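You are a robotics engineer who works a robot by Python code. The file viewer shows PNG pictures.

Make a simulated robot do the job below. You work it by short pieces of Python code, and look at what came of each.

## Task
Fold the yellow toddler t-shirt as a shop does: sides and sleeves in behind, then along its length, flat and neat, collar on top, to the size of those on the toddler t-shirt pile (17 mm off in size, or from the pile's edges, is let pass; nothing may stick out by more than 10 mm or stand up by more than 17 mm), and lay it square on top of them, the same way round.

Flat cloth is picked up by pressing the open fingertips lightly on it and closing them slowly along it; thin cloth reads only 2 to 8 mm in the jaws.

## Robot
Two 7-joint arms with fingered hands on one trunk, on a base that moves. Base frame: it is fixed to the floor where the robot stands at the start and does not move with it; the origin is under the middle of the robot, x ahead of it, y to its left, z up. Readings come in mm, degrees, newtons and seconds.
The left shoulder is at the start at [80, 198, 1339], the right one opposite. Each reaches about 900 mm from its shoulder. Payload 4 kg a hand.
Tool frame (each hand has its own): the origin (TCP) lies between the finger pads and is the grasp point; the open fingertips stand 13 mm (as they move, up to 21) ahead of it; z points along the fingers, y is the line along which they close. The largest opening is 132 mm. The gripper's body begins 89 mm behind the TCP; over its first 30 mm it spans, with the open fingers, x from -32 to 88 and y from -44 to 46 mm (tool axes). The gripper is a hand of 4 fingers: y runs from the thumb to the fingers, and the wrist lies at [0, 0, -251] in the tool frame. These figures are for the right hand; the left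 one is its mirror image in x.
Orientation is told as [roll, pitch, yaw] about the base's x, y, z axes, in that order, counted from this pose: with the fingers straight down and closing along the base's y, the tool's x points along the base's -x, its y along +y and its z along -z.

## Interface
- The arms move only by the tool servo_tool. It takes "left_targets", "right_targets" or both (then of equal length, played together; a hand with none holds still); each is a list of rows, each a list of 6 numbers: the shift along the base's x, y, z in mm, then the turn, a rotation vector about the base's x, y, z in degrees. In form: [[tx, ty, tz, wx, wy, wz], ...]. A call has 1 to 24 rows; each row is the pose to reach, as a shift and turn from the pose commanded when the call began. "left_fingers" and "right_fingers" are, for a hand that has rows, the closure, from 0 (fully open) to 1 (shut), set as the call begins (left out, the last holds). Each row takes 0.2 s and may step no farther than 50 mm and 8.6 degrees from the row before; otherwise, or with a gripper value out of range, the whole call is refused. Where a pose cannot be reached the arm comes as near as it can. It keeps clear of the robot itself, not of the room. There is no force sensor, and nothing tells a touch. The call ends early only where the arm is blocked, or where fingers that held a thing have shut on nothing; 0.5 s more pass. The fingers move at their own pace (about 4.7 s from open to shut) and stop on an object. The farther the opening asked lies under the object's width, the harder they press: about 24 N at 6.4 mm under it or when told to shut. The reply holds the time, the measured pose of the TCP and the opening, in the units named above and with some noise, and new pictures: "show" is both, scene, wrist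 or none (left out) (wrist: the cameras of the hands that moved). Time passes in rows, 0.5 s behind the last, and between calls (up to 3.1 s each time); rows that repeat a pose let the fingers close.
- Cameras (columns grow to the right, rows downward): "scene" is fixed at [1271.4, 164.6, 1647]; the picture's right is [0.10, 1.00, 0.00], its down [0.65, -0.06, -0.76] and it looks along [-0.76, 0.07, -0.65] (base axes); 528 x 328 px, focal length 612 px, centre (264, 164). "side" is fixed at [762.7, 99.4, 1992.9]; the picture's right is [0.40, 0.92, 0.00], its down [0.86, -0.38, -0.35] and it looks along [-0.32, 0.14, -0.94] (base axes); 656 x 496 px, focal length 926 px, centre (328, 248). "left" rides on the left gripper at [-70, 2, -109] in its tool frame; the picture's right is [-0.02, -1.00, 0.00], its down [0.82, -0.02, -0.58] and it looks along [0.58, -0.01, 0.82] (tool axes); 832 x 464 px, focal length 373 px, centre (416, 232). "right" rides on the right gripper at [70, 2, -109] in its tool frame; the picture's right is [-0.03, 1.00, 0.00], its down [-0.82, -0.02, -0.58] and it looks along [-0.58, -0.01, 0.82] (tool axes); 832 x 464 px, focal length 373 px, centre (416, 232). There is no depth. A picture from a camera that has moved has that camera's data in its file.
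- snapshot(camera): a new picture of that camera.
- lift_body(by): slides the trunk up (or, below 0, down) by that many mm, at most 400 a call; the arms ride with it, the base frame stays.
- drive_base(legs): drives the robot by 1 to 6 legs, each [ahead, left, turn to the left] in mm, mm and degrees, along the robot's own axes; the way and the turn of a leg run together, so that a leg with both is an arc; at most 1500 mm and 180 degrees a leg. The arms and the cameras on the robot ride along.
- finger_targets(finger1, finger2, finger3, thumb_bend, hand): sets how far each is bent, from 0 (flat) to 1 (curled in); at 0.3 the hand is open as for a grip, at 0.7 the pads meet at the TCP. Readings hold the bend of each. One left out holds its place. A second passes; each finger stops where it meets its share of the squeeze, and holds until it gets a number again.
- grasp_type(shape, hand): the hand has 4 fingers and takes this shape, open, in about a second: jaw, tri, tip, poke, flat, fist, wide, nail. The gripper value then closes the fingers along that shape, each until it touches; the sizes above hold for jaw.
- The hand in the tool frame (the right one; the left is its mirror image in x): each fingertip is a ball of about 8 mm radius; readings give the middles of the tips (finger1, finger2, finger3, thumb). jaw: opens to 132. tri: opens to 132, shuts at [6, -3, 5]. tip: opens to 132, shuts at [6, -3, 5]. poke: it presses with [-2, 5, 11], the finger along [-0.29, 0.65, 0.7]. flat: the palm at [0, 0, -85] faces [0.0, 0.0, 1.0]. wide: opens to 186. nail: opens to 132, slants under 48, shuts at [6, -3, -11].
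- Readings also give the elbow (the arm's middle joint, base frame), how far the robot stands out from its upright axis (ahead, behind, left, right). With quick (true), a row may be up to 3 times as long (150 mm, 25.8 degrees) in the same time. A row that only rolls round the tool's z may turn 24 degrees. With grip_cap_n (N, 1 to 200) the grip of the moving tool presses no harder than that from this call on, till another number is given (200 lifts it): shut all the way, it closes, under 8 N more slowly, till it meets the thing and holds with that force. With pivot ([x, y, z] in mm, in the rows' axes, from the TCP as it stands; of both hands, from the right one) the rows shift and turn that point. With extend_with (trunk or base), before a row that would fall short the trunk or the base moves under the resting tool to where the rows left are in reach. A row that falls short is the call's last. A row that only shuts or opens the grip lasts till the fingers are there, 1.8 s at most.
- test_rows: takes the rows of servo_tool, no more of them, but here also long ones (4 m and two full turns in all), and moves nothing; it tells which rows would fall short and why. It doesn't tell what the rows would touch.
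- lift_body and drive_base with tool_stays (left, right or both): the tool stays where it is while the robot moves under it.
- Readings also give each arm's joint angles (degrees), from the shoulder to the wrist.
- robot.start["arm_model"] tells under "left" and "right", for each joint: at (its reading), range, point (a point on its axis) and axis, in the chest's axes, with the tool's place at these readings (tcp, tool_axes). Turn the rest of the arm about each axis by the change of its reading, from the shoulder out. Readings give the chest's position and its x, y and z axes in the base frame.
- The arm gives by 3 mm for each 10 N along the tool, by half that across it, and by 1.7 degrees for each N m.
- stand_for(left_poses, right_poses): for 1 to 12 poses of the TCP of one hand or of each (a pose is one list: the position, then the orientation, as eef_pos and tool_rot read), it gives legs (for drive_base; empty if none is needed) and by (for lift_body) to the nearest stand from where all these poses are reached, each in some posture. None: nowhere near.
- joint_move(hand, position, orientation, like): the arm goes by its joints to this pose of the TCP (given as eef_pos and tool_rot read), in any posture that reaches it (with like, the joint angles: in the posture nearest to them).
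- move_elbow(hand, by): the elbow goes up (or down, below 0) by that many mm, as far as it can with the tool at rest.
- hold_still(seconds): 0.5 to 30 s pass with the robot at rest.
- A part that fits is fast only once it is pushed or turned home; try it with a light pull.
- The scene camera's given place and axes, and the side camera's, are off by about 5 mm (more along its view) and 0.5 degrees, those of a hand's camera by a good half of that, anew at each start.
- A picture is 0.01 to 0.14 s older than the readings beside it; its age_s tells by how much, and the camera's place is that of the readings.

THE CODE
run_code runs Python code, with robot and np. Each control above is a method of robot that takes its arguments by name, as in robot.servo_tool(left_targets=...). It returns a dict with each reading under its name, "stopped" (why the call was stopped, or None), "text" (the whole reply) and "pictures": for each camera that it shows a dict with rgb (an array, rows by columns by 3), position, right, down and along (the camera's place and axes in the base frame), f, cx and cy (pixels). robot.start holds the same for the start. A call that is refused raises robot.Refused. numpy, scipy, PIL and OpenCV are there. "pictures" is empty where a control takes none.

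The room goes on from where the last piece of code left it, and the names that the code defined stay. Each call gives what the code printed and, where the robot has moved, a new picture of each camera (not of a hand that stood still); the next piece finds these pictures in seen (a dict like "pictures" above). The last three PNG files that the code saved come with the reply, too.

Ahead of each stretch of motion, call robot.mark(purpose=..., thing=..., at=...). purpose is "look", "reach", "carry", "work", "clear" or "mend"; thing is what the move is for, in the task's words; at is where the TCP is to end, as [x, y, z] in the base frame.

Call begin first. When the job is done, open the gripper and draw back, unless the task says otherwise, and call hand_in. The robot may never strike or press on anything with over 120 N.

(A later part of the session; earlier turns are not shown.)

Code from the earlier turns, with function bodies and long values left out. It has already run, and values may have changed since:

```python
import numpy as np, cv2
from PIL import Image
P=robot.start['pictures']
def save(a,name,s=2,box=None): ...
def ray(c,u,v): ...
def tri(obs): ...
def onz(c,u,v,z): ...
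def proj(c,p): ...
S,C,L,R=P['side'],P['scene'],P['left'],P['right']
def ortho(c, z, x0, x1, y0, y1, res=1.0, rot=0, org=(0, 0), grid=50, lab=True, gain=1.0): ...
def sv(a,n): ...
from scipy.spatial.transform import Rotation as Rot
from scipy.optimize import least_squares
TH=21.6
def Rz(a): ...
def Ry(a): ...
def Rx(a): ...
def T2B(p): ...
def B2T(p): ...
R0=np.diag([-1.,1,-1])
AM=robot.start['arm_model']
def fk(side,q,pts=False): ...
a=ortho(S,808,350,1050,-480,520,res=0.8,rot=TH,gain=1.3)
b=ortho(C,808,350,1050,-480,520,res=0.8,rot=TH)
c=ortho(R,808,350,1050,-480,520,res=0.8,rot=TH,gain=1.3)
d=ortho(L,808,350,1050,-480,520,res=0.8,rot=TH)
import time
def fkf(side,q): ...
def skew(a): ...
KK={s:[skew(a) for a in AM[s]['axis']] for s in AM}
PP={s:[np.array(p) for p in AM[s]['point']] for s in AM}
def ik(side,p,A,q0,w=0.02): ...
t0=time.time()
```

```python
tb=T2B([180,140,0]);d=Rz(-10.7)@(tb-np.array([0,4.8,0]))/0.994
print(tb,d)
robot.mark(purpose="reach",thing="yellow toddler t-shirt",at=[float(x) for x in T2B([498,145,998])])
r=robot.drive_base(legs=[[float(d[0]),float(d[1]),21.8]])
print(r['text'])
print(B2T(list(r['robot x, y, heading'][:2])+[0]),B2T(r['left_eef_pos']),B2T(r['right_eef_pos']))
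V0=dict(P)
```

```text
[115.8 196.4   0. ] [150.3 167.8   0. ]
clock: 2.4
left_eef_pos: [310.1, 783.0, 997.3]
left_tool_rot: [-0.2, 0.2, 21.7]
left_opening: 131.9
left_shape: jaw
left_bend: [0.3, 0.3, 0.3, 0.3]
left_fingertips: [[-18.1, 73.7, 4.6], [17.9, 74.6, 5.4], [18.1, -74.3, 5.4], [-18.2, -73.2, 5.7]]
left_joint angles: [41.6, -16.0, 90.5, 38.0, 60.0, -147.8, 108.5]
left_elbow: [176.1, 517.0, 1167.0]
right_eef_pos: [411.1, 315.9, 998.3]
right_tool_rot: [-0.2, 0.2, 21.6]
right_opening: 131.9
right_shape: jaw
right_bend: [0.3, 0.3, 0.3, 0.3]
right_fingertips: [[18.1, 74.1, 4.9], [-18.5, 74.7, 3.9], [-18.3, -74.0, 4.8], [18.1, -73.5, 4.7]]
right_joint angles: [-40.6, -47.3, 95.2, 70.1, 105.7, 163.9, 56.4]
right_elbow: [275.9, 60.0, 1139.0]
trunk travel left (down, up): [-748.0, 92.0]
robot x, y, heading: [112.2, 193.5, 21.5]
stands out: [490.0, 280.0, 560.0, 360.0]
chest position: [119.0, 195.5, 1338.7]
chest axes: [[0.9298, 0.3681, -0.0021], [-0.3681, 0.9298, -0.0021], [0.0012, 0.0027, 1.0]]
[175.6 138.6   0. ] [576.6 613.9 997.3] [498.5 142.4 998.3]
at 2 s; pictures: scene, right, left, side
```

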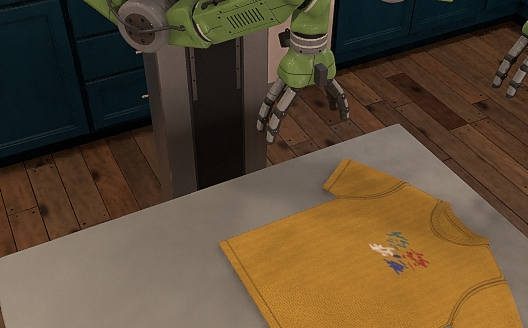

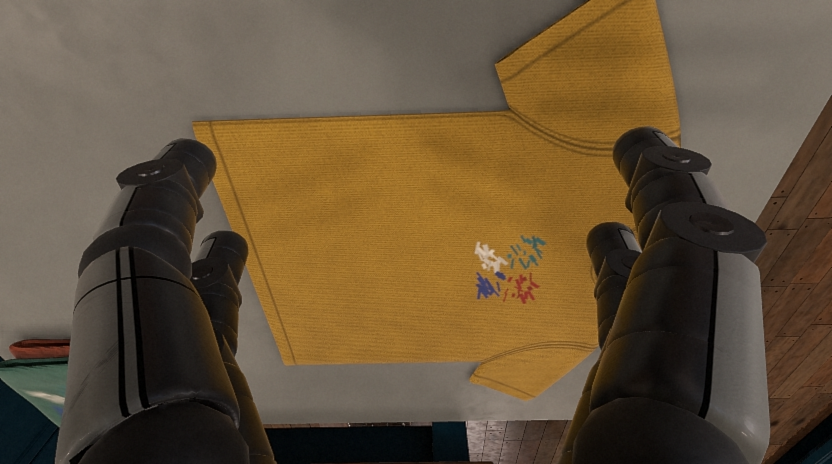

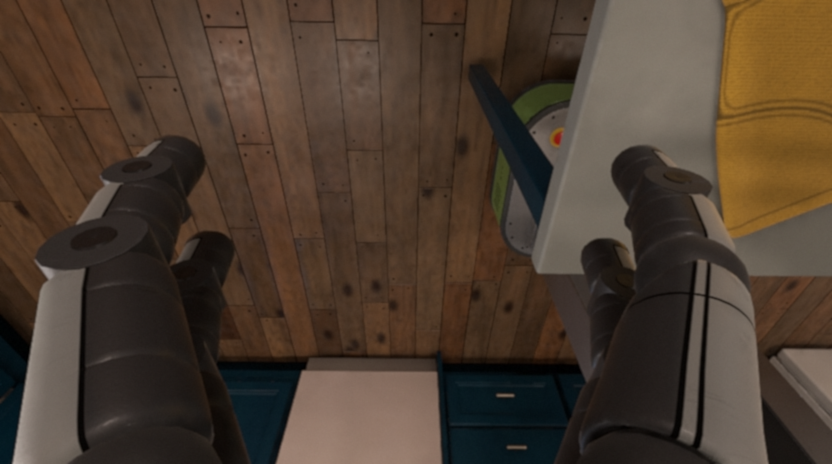

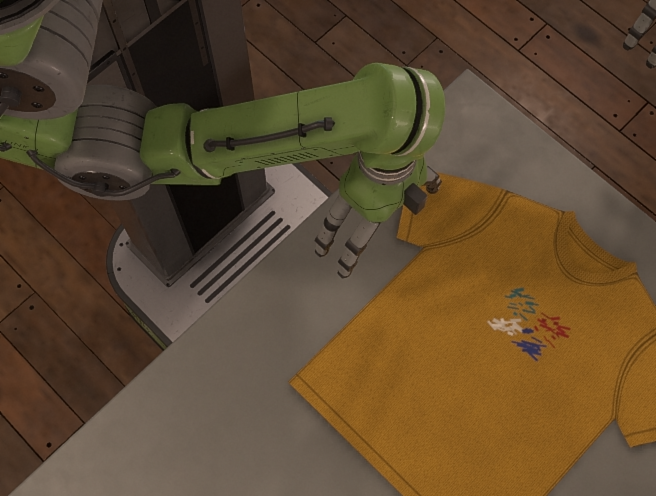

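```python
V1=dict(seen)
from scipy.interpolate import PchipInterpolator
from scipy.spatial.transform import Slerp
def ori(yaw,tu=0,tv=0):
    # table frame; tu>0: fingers point toward +u ; tv>0: fingers point toward +v
    return Rx(tv)@Ry(-tu)@Rz(yaw)@R0
def meas(r,s):
    return B2T(r[s+'_eef_pos']), Rz(-TH)@Rot.from_euler('xyz',r[s+'_tool_rot'],degrees=True).as_matrix()@R0
CMD={};PAR={}
def sync(r,sides=('left','right')):
    for s in sides: CMD[s]=meas(r,s)
sync(r)
PAR['left']=np.r_[CMD['left'][0],0,0,0];PAR['right']=np.r_[CMD['right'][0],0,0,0]
def path(s,wps,n,ts=None,ease=True):
    W=np.array([PAR[s]]+[list(w)+[0]*(6-len(w)) for w in wps],float)
    if ts is None:
        d=np.sqrt((np.diff(W[:,:3],axis=0)**2).sum(1)+((np.diff(W[:,3:],axis=0)*3)**2).sum(1))+1e-3
        ts=np.r_[0,np.cumsum(d)]
    ts=np.array(ts,float)/ts[-1]
    x=np.arange(1,n+1)/n
    if ease: x=x-0.45*np.sin(2*np.pi*x)/(2*np.pi)
    return PchipInterpolator(ts,W)(x) if len(W)>2 else W[0]+np.outer(x,W[1]-W[0])
def rows(s,pp):
    p0,A0=CMD[s];out=[]
    for w in pp:
        dp=T2B(np.array(w[:3])-p0);dr=T2B(Rot.from_matrix(ori(*w[3:6])@A0.T).as_rotvec(degrees=True))
        out.append([round(float(x),2) for x in np.r_[dp,dr]])
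    return out
def steps(s,pp):
    p,A=CMD[s];mp=ma=0
    for w in pp:
        B=ori(*w[3:6]);mp=max(mp,np.linalg.norm(w[:3]-p));ma=max(ma,np.degrees(Rot.from_matrix(B@A.T).magnitude()));p,A=np.array(w[:3]),B
    return round(mp,1),round(ma,1)
def rep(r):
    print('t',r['clock'],'stopped',r['stopped'],'chest z',r['chest position'][2])
    for s in('left','right'):
        p,A=meas(r,s);ft=np.array(r[s+'_fingertips'])
        print(s,p,'err',p-CMD[s][0],'aerr',Rot.from_matrix(A@CMD[s][1].T).as_rotvec(degrees=True),'open',r[s+'_opening'],'q',np.round(r[s+'_joint angles']))
        print('   tips y',ft[:,1],'z',ft[:,2],'lowest',(p+ft@A.T)[:,2]-8,'bend',r[s+'_bend'])
def play(l=None,rr=None,lf=None,rf=None,show=None,test=False,quiet=False,**kw):
    global r
    a={}
    if l is not None: l=np.array(l,float);a['left_targets']=rows('left',l)
    if rr is not None: rr=np.array(rr,float);a['right_targets']=rows('right',rr)
    if test:
        for s,pp in(('left',l),('right',rr)):
            if pp is not None: print(s,steps(s,pp))
        t=robot.test_rows(**a);print(t['text']);return t
    if lf is not None:a['left_fingers']=lf
    if rf is not None:a['right_fingers']=rf
    if show:a['show']=show
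    r=robot.servo_tool(**a,**kw)
    for s,pp in(('left',l),('right',rr)):
        if pp is not None: CMD[s]=(pp[-1][:3].copy(),ori(*pp[-1][3:6]));PAR[s]=pp[-1].copy()
    if not quiet or r['stopped']: rep(r)
    if r['stopped']: print(r['text'])
    return r
def mark(p,thing,at): robot.mark(purpose=p,thing=thing,at=[round(float(x),1) for x in T2B(at[:3])])
SH="yellow toddler t-shirt"
lp=path('left',[[690,490,990,-45]],8);rp=path('right',[[660,5,1035,-48]],8)
play(lp,rp,test=True)
mark('look','toddler t-shirt pile',[843,-190,1060])
play(lp,rp,show='wrist');V2=r['pictures']
lp=path('left',[[780,362,940,-90]],8);rp=path('right',[[843,-190,1060,-62]],8)
play(lp,rp,show='wrist');V3=r['pictures']
save(V2['right']['rgb'],'a.png',2);save(V3['right']['rgb'],'b.png',2);sv(V2['left']['rgb'],'c.png')
```

```text
left (np.float64(29.5), np.float64(7.9))
right (np.float64(37.8), np.float64(8.4))
right hand would fall short: row 3, 4, 5, 6, 7 (row 3: joint 3, 6 at its end (1 is at the shoulder); short by 32.0 mm and 7.0 degrees; another posture of the arm reaches the last pose; with extend_with the robot looks for a place from which the rows are in reach)
left fingertips at the last pose, as now bent (base frame): [[506.0, 768.0, 987.0], [473.0, 782.0, 987.0], [414.0, 647.0, 986.0], [447.0, 632.0, 987.0]]
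right fingertips at the last pose, as now bent (base frame): [[628.0, 320.0, 1031.0], [660.0, 304.0, 1031.0], [594.0, 171.0, 1030.0], [562.0, 187.0, 1030.0]]
t 4.1 stopped None chest z 1335.7
left [611.7 572.1 995.7] err [-78.3  82.1   5.7] aerr [-0.2 -0.3 30.3] open 131.9 q [  34.  -15.   88.   40.   61. -149.  102.]
   tips y [ 73.7  74.6 -74.3 -73.2] z [4.6 5.4 5.4 5.7] lowest [983.2 982.2 982.2 982.1] bend [0.3, 0.3, 0.3, 0.3]
right [ 526.4  116.3 1003. ] err [-133.6  111.3  -32. ] aerr [-0.  -0.5 39.3] open 131.9 q [-34. -46.  96.  68. 105. 165.  57.]
   tips y [ 74.1  74.7 -74.  -73.5] z [4.9 3.9 4.8 4.7] lowest [990.2 991.5 990.1 989.9] bend [0.3, 0.3, 0.3, 0.3]
t 6.7 stopped None chest z 1338.9
left [701.8 443.5 946.7] err [-78.2  81.5   6.7] aerr [-0.   0.1 30.4] open 131.9 q [  14.   -5.   70.   44.   54. -141.   71.]
   tips y [ 73.7  74.6 -74.3 -73.2] z [4.6 5.4 5.4 5.7] lowest [934.  933.2 933.4 933.1] bend [0.3, 0.3, 0.3, 0.3]
right [ 709.7  -79.1 1027.4] err [-133.3  110.9  -32.6] aerr [ 0.1 -0.5 39.4] open 131.9 q [  2.  -5.  84.  38. 113. 157.  43.]
   tips y [ 74.1  74.7 -74.  -73.5] z [4.9 3.9 4.8 4.7] lowest [1014.9 1016.1 1014.2 1014.1] bend [0.3, 0.3, 0.3, 0.3]
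at 7 s; pictures: scene, right, left, side, a.png, b.png, c.png
```

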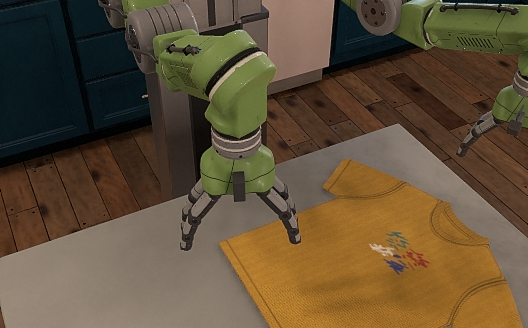

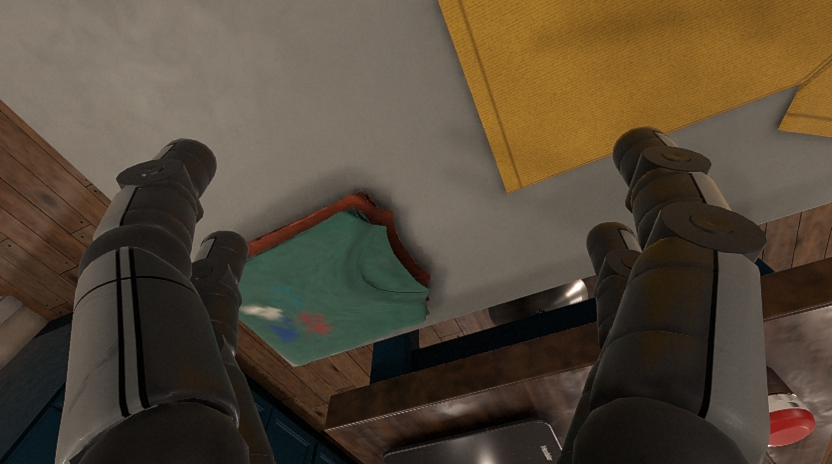

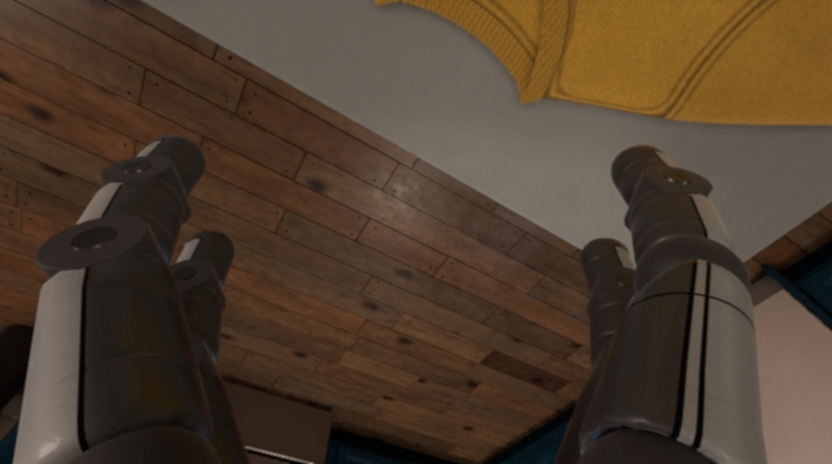

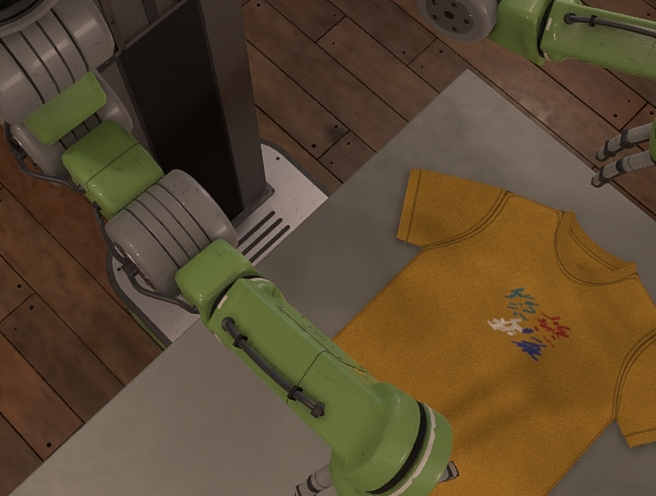

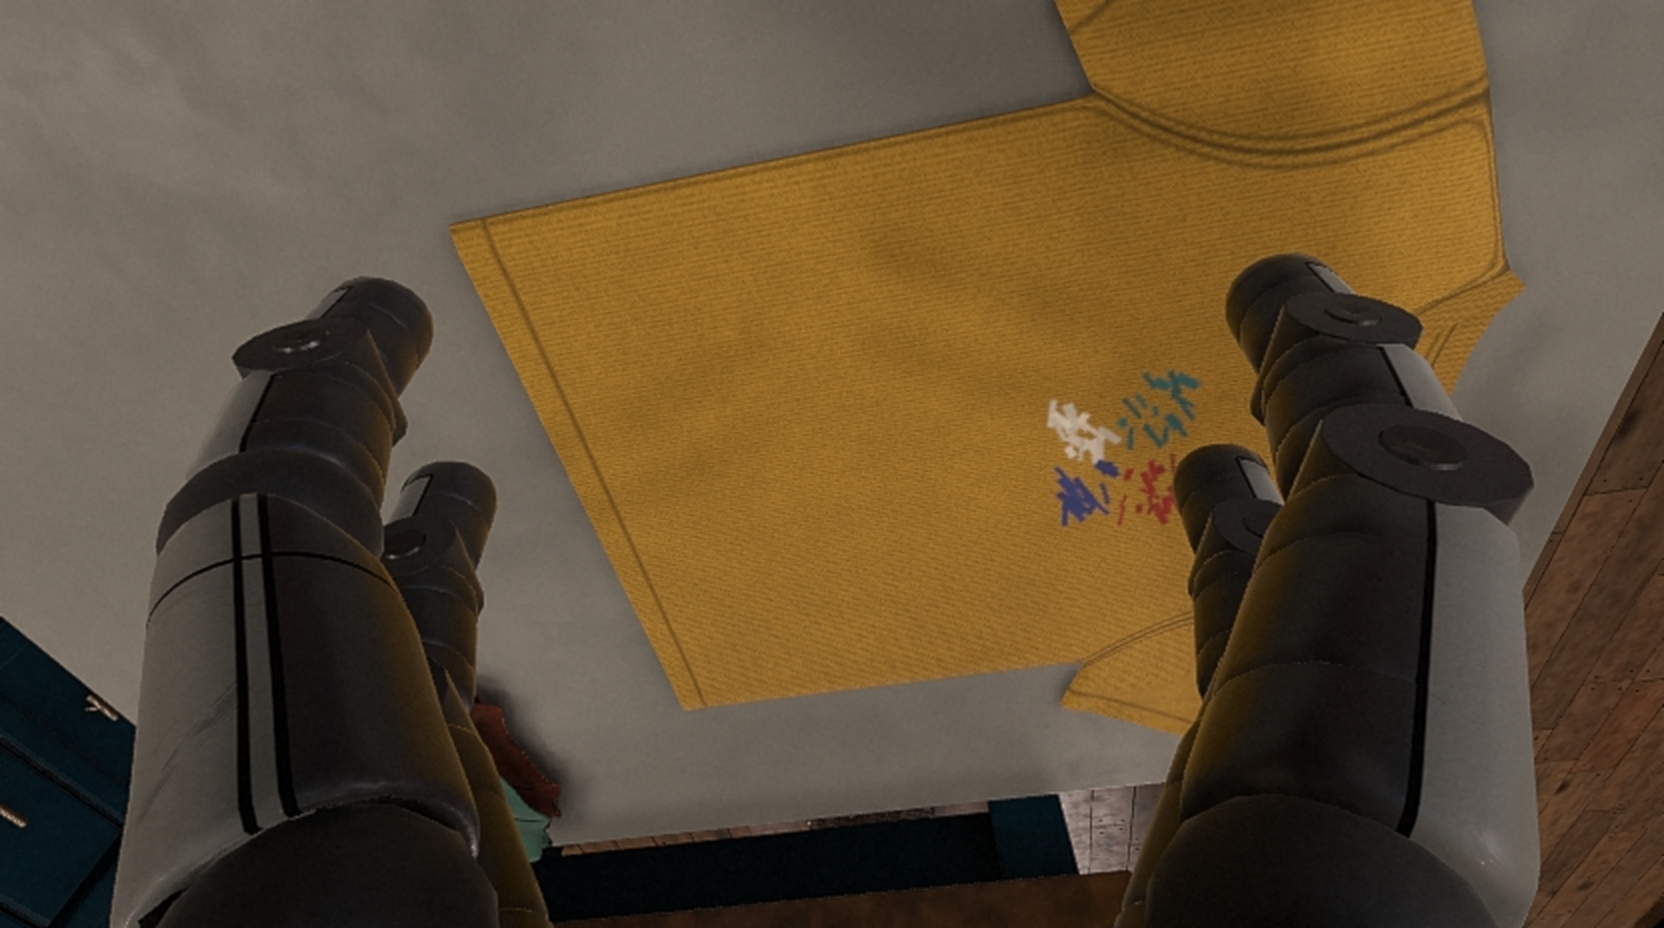

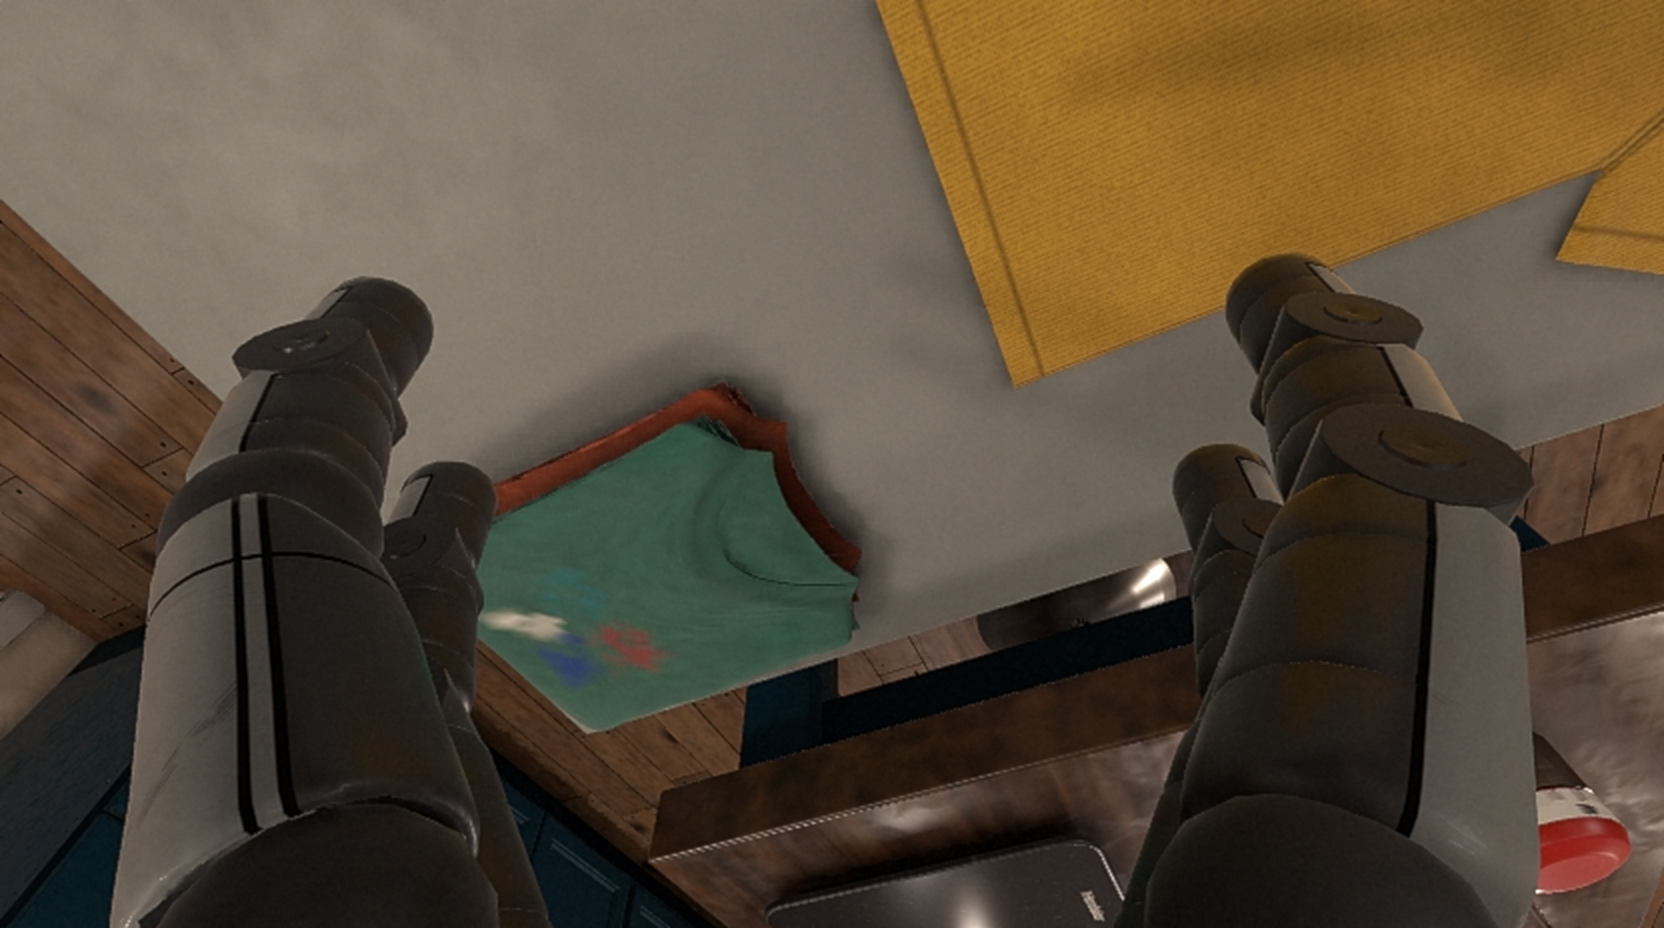

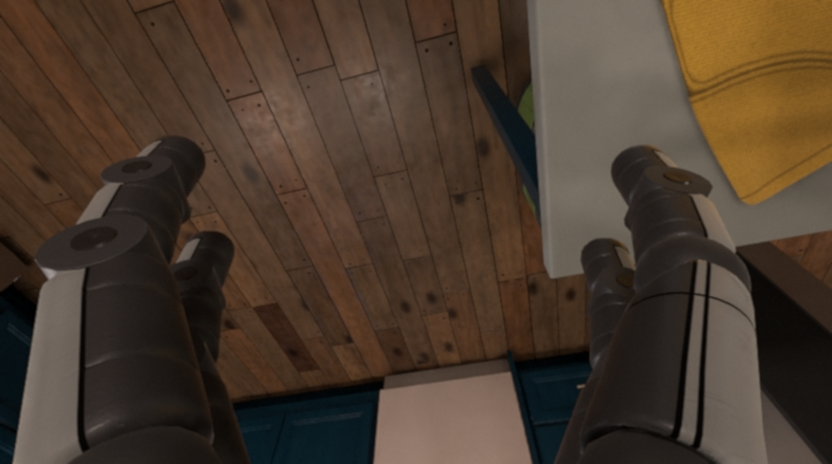

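```python
def resync(r,sides=('left','right')):
    for s in sides:
        p,A=meas(r,s);CMD[s]=(p,A);g=PAR[s][3:6]
        f=lambda x:Rot.from_matrix(ori(*x)@A.T).as_rotvec()
        PAR[s]=np.r_[p,least_squares(f,g).x]
resync(r);print(PAR)
V3=dict(seen)
def ymask(rgb):
    f=rgb.astype(float);y=(f[...,0]-f[...,2])/(f.sum(-1)+1);g=f[...,1]/(f[...,0]+1)
    return (y>0.25)&(g>0.55)&(f[...,0]>90)
def edgepts(c):
    from skimage import measure
    return None
def contour(c):
    f=cv2.GaussianBlur(c['rgb'].astype(np.float32),(0,0),0.7)
    y=(f[...,0]-f[...,2]);up=cv2.resize(y,None,fx=4,fy=4,interpolation=cv2.INTER_CUBIC)
    m=ymask(c['rgb']);lev=0.5*(np.median(y[m])+14)
    mm=cv2.resize(cv2.dilate(m.astype(np.uint8),np.ones((5,5))),None,fx=4,fy=4,interpolation=cv2.INTER_NEAREST)
    b=((up>lev)&(mm>0)).astype(np.uint8)
    cs,_=cv2.findContours(b,cv2.RETR_EXTERNAL,cv2.CHAIN_APPROX_NONE)
    pts=np.vstack([k[:,0] for k in cs if len(k)>300])[::12]
    pts=(pts+0.5)/4
    h,w=y.shape;pts=pts[(pts[:,0]>3)&(pts[:,0]<w-3)&(pts[:,1]>3)&(pts[:,1]<h-3)]
    return pts
views=[('side',V0['side']),('scene',V0['scene']),('right',V0['right']),('right',V1['right']),('right',V2['right']),('right',V3['right']),('left',V0['left']),('left',V1['left']),('left',V2['left']),('left',V3['left'])]
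CP=[contour(c) for n,c in views]
def corr(c,x):
    M=np.array([c['right'],c['down'],c['along']]).T
    M2=M@Rot.from_rotvec(np.radians(x[3:6])).as_matrix()
    d=dict(c);d['position']=np.array(c['position'])+M@x[:3];d['right'],d['down'],d['along']=M2.T
    return d
def back(c,pts,z):
    pts=np.atleast_2d(np.array(pts,float))
    d=c['along']+np.outer((pts[:,0]-c['cx'])/c['f'],c['right'])+np.outer((pts[:,1]-c['cy'])/c['f'],c['down'])
    return (c['position']+d*((z-c['position'][2])/d[:,2])[:,None])@Rz(TH)
poly0=np.array([[640,400],[630,388],[555,360],[435,290],[492,200],[529,214],[529,-45],[862,-45],[862,214],[899,200],[955,290],[835,360],[760,388],[750,400]],float)
def segd(q,poly):
    a=poly[:-1];b=poly[1:];e=b-a;l=np.linalg.norm(e,axis=1);e=e/l[:,None]
    t=((q[:,None]-a)*e).sum(-1);n=(q[:,None]-a)[...,0]*e[:,1]-(q[:,None]-a)[...,1]*e[:,0]
    d=np.hypot(n,np.maximum(0,np.maximum(-t,t-l)));i=d.argmin(1);k=np.arange(len(q))
    return n[k,i],d[k,i],i
names=['side','scene','right','left']
x=np.r_[800,np.zeros(24),poly0.ravel()]
sig=np.r_[[5,5,7,.5,.5,.5]*2,[3,3,3,.3,.3,.3]*2]
for it,thr in enumerate([14,8,4,2.5,2]):
    sel=[]
    for (n,c),pts in zip(views,CP):
        k=names.index(n);q=back(corr(c,x[1+6*k:7+6*k]),pts,x[0])[:,:2];nn,d,i=segd(q,x[25:].reshape(-1,2));sel.append(d<thr)
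    def f(x):
        o=[x[1:25]/sig,(x[25:]-poly0.ravel())/20]
        for (n,c),pts,s_ in zip(views,CP,sel):
            k=names.index(n);q=back(corr(c,x[1+6*k:7+6*k]),pts[s_],x[0])[:,:2];o.append(segd(q,x[25:].reshape(-1,2))[0]/2.0)
        return np.concatenate(o)
    s=least_squares(f,x,loss='soft_l1');x=s.x
    print(x[0],[int(a.sum()) for a in sel],np.std(s.fun[52:])*2)
cov=np.linalg.inv(s.jac.T@s.jac);print('sd z',np.sqrt(cov[0,0]))
print(np.round(x[1:25].reshape(4,6),2).tolist());POLY=x[25:].reshape(-1,2);print(POLY)
CAL={n:x[1+6*k:7+6*k].copy() for k,n in enumerate(names)};ZS=x[0]
def cc(V,n): return corr(V[n],CAL[n])
```

```text
{'left': array([701.8, 443.5, 946.7, -59.6,  -0.1,  -0.1]), 'right': array([ 709.7,  -79.1, 1027.4,  -22.6,    0.4,    0.3])}
804.7797487889962 [237, 121, 120, 414, 358, 184, 186, 111, 95, 116] 2.0596230265408266
804.0755482935649 [229, 147, 115, 398, 351, 181, 186, 111, 95, 108] 1.0883908612227338
803.995616542292 [224, 145, 110, 382, 346, 178, 186, 111, 94, 104] 0.6928113439783832
804.0038999606766 [219, 145, 107, 374, 341, 177, 183, 109, 93, 102] 0.5815436000384893
803.9612621815697 [215, 142, 105, 371, 340, 177, 181, 109, 92, 102] 0.5475823073705893
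sd z 2.2689296906866177
[[-2.05, 2.98, -4.47, 0.24, 0.09, -0.38], [-3.13, -3.84, 0.58, -0.46, 0.14, -0.41], [-0.25, 1.98, 1.25, -0.27, 0.16, 0.14], [3.64, 0.66, 1.24, 0.62, -0.17, -0.03]]
[[635.3 403.6]
 [629.  395.6]
 [529.4 354.3]
 [430.6 295.4]
 [491.5 201.8]
 [528.6 218.8]
 [531.  -44.5]
 [862.2 -42. ]
 [860.5 221.8]
 [900.2 206.5]
 [961.7 299.3]
 [856.6 357.6]
 [757.4 396.4]
 [753.1 402.3]]
at 7 s; pictures: none, as the robot has not moved
```

```python
R3=cc(V3,'right');R00=cc(V0,'right');R1=cc(V1,'right');R2=cc(V2,'right')
def crop(c,box,s,gain=1.5,step=10):
    im=np.clip(c['rgb'][box[1]:box[3],box[0]:box[2]]*float(gain),0,255).astype(np.uint8)
    im=cv2.resize(im,None,fx=s,fy=s,interpolation=cv2.INTER_CUBIC)
    for g in range((box[0]//step+1)*step,box[2],step):
        X=int((g-box[0])*s);cv2.line(im,(X,0),(X,6),(0,255,255),1);cv2.putText(im,str(g),(X-10,18),0,0.35,(0,255,255),1)
    for g in range((box[1]//step+1)*step,box[3],step):
        Y=int((g-box[1])*s);cv2.line(im,(0,Y),(6,Y),(0,255,255),1);cv2.putText(im,str(g),(8,Y+4),0,0.35,(0,255,255),1)
    return im
sv(crop(R3,(220,170,460,380),5),'a.png');sv(crop(R00,(370,390,570,464),7),'b.png')
sv(ortho(R3,850,740,1020,-430,-110,res=0.3,rot=TH,grid=20,gain=1.5),'c.png')
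```

```text
at 7 s; pictures: a.png, b.png, c.png
```

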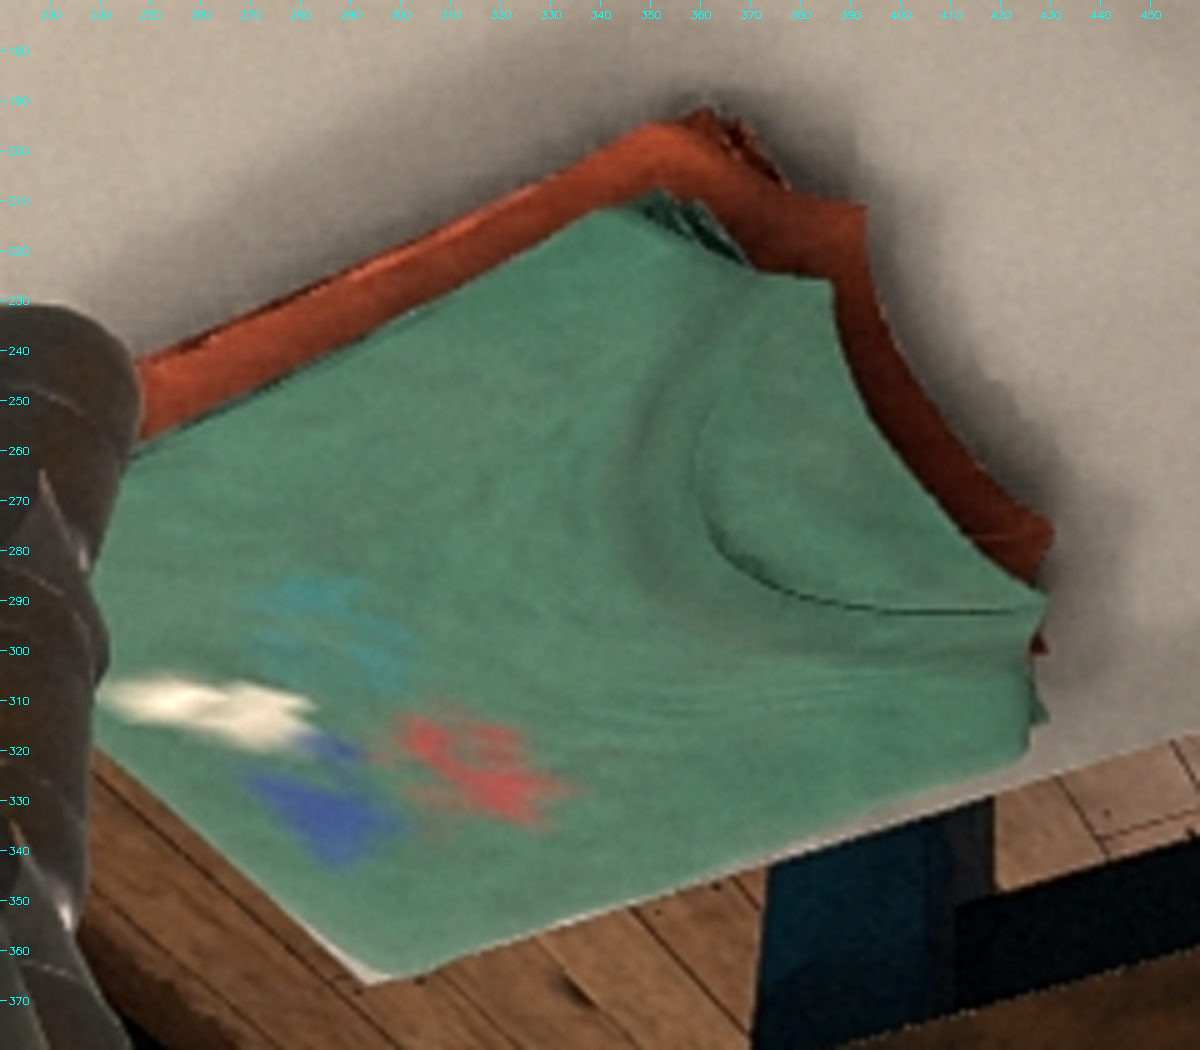

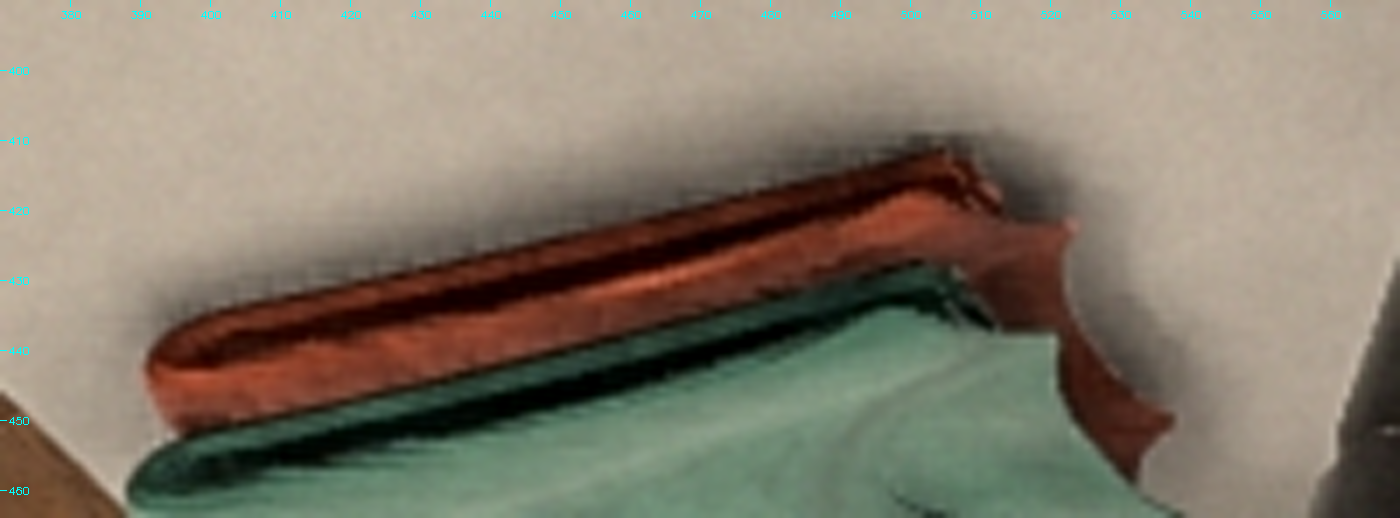

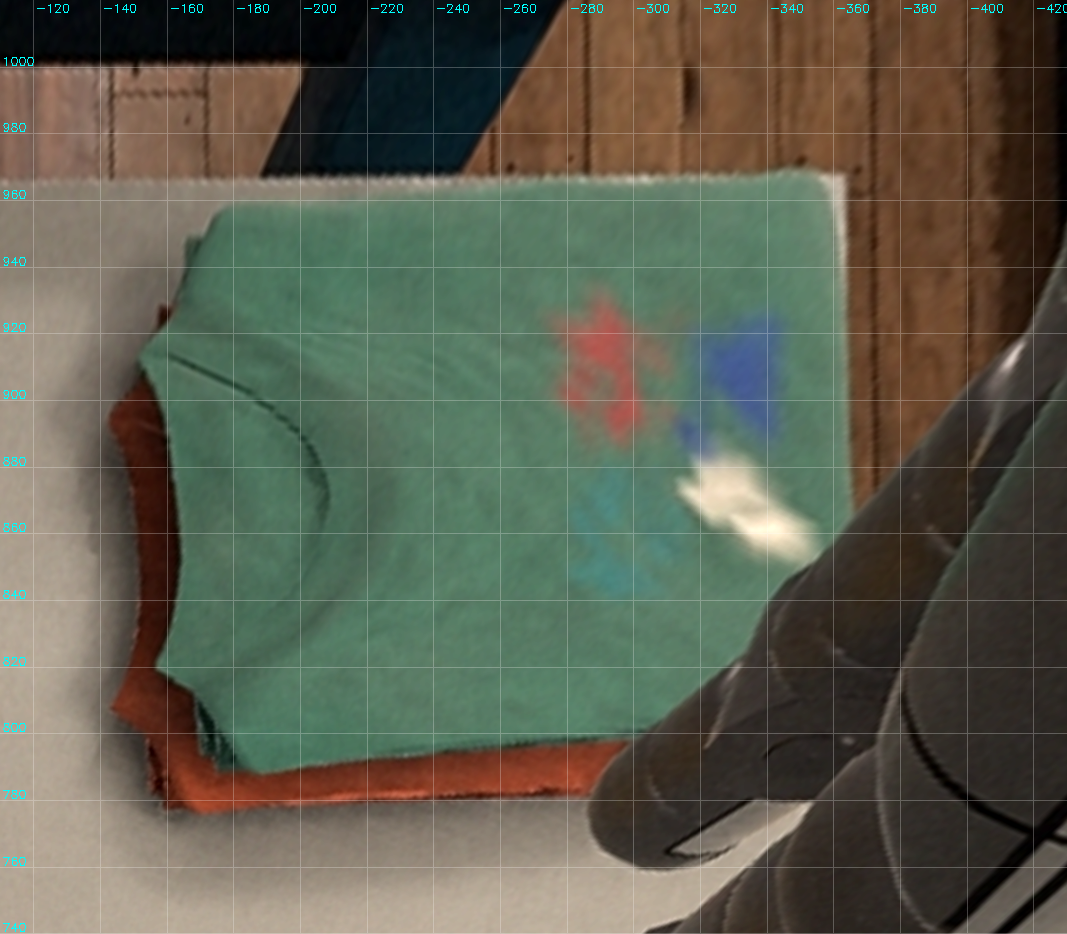

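```python
def triT(obs):
    p,e=tri(obs);return B2T(p),e
print('green collar tip',triT([(R3,386,226),(R00,521,438)]))
print('red collar tip',triT([(R3,393,211),(R00,523.5,421.5)]))
print('red far collar tip',triT([(R3,430,274),(R00,537.5,449.5)]))
print('green near top corner',triT([(R3,339,212),(R00,495,434.5)]))
print('red bottom corner',triT([(R3,361,191),(R00,505,411.5)]))
for n,(u,v) in dict(tabcorner=(293,366.5)).items(): print(n,back(R3,[[u,v]],802))
sv(crop(cc(V3,'left'),(370,0,700,140),4,1.2),'a.png');sv(crop(R2,(210,90,370,260),7),'b.png');sv(crop(V0['side'],(540,195,656,300),9),'c.png')
```

```text
green collar tip (array([ 830.7, -163.9,  831.8]), [0.7, 0.7])
red collar tip (array([ 829.7, -155.6,  809.6]), [0.4, 0.4])
red far collar tip (array([ 925.8, -154.6,  811. ]), [0.0, 0.0])
green near top corner (array([ 794.4, -195.2,  836.9]), [0.5, 0.5])
red bottom corner (array([ 796.8, -175.4,  806.1]), [0.6, 0.6])
tabcorner [[1019.8 -415.3  802. ]]
at 7 s; pictures: a.png, b.png, c.png
```

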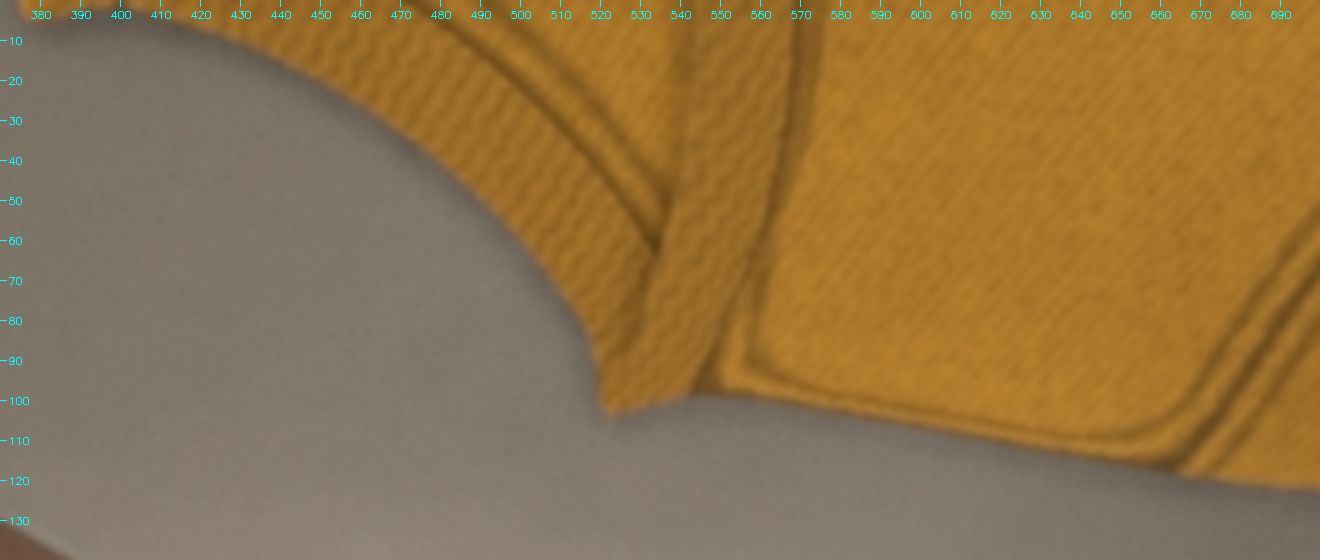

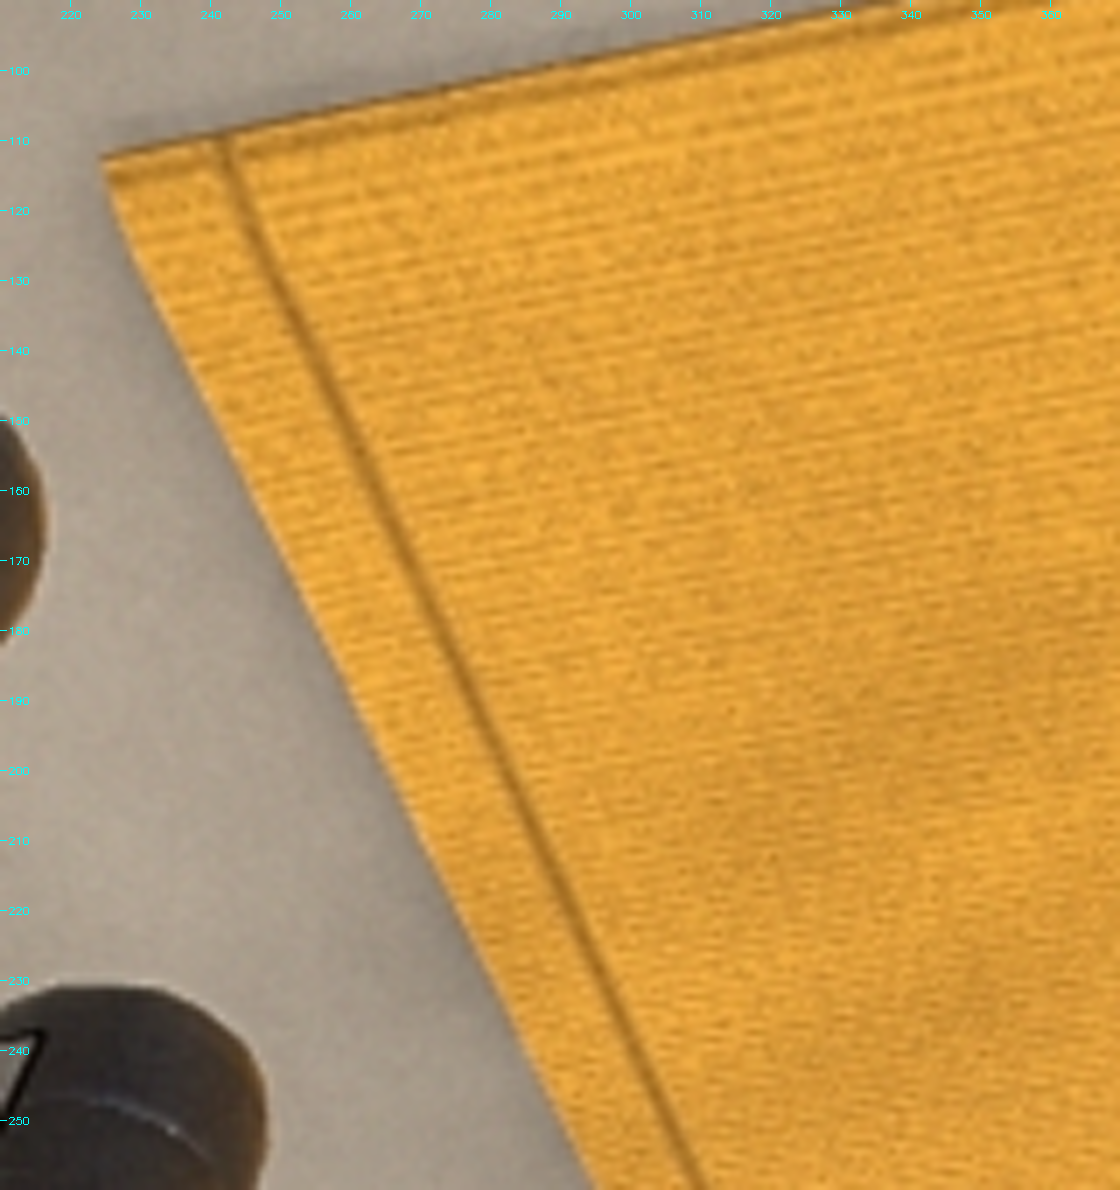

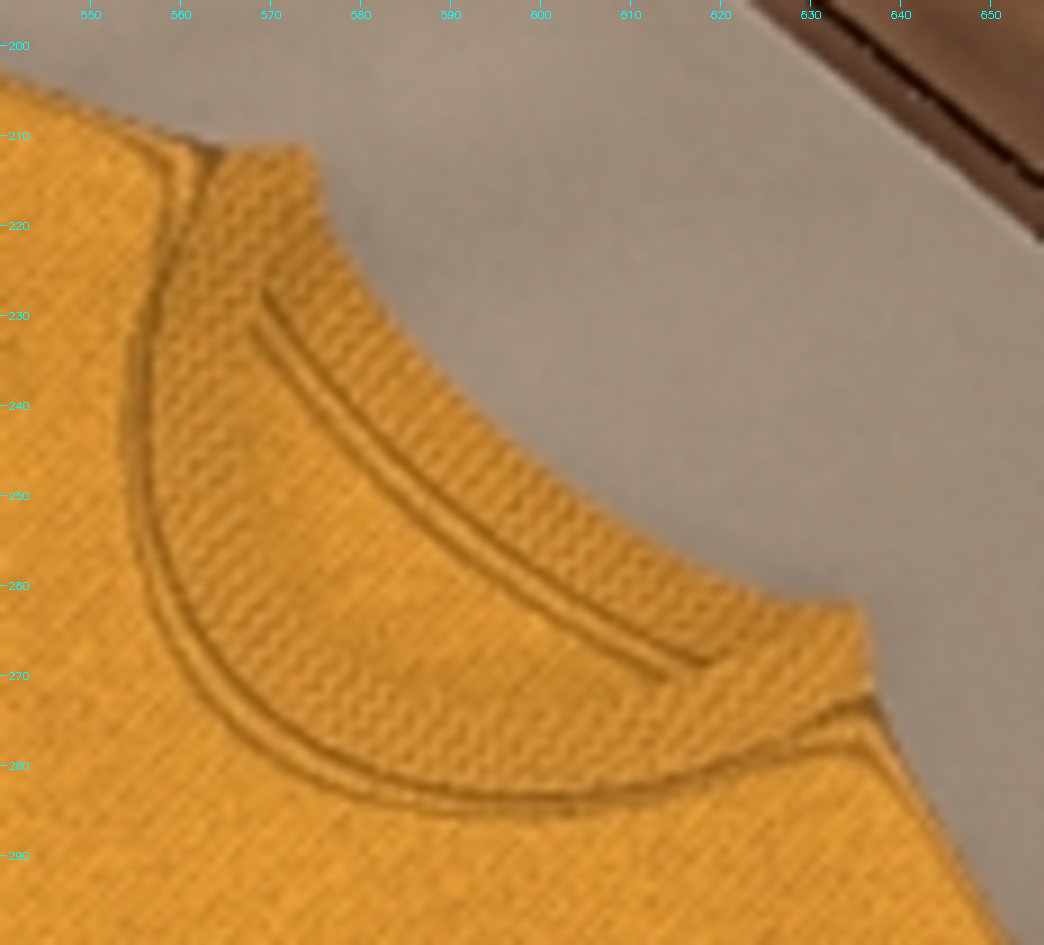

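```python
sv(ortho(R3,833,740,1020,-430,-110,res=0.3,rot=TH,grid=20,gain=1.5),'a.png')
sv(ortho(R00,828,740,1020,-430,-110,res=0.3,rot=TH,grid=20,gain=1.5),'b.png')
sv(ortho(R1,804,380,1050,-100,500,res=0.6,rot=TH,grid=20,gain=1.2),'c.png')
```

```text
at 7 s; pictures: a.png, b.png, c.png
```

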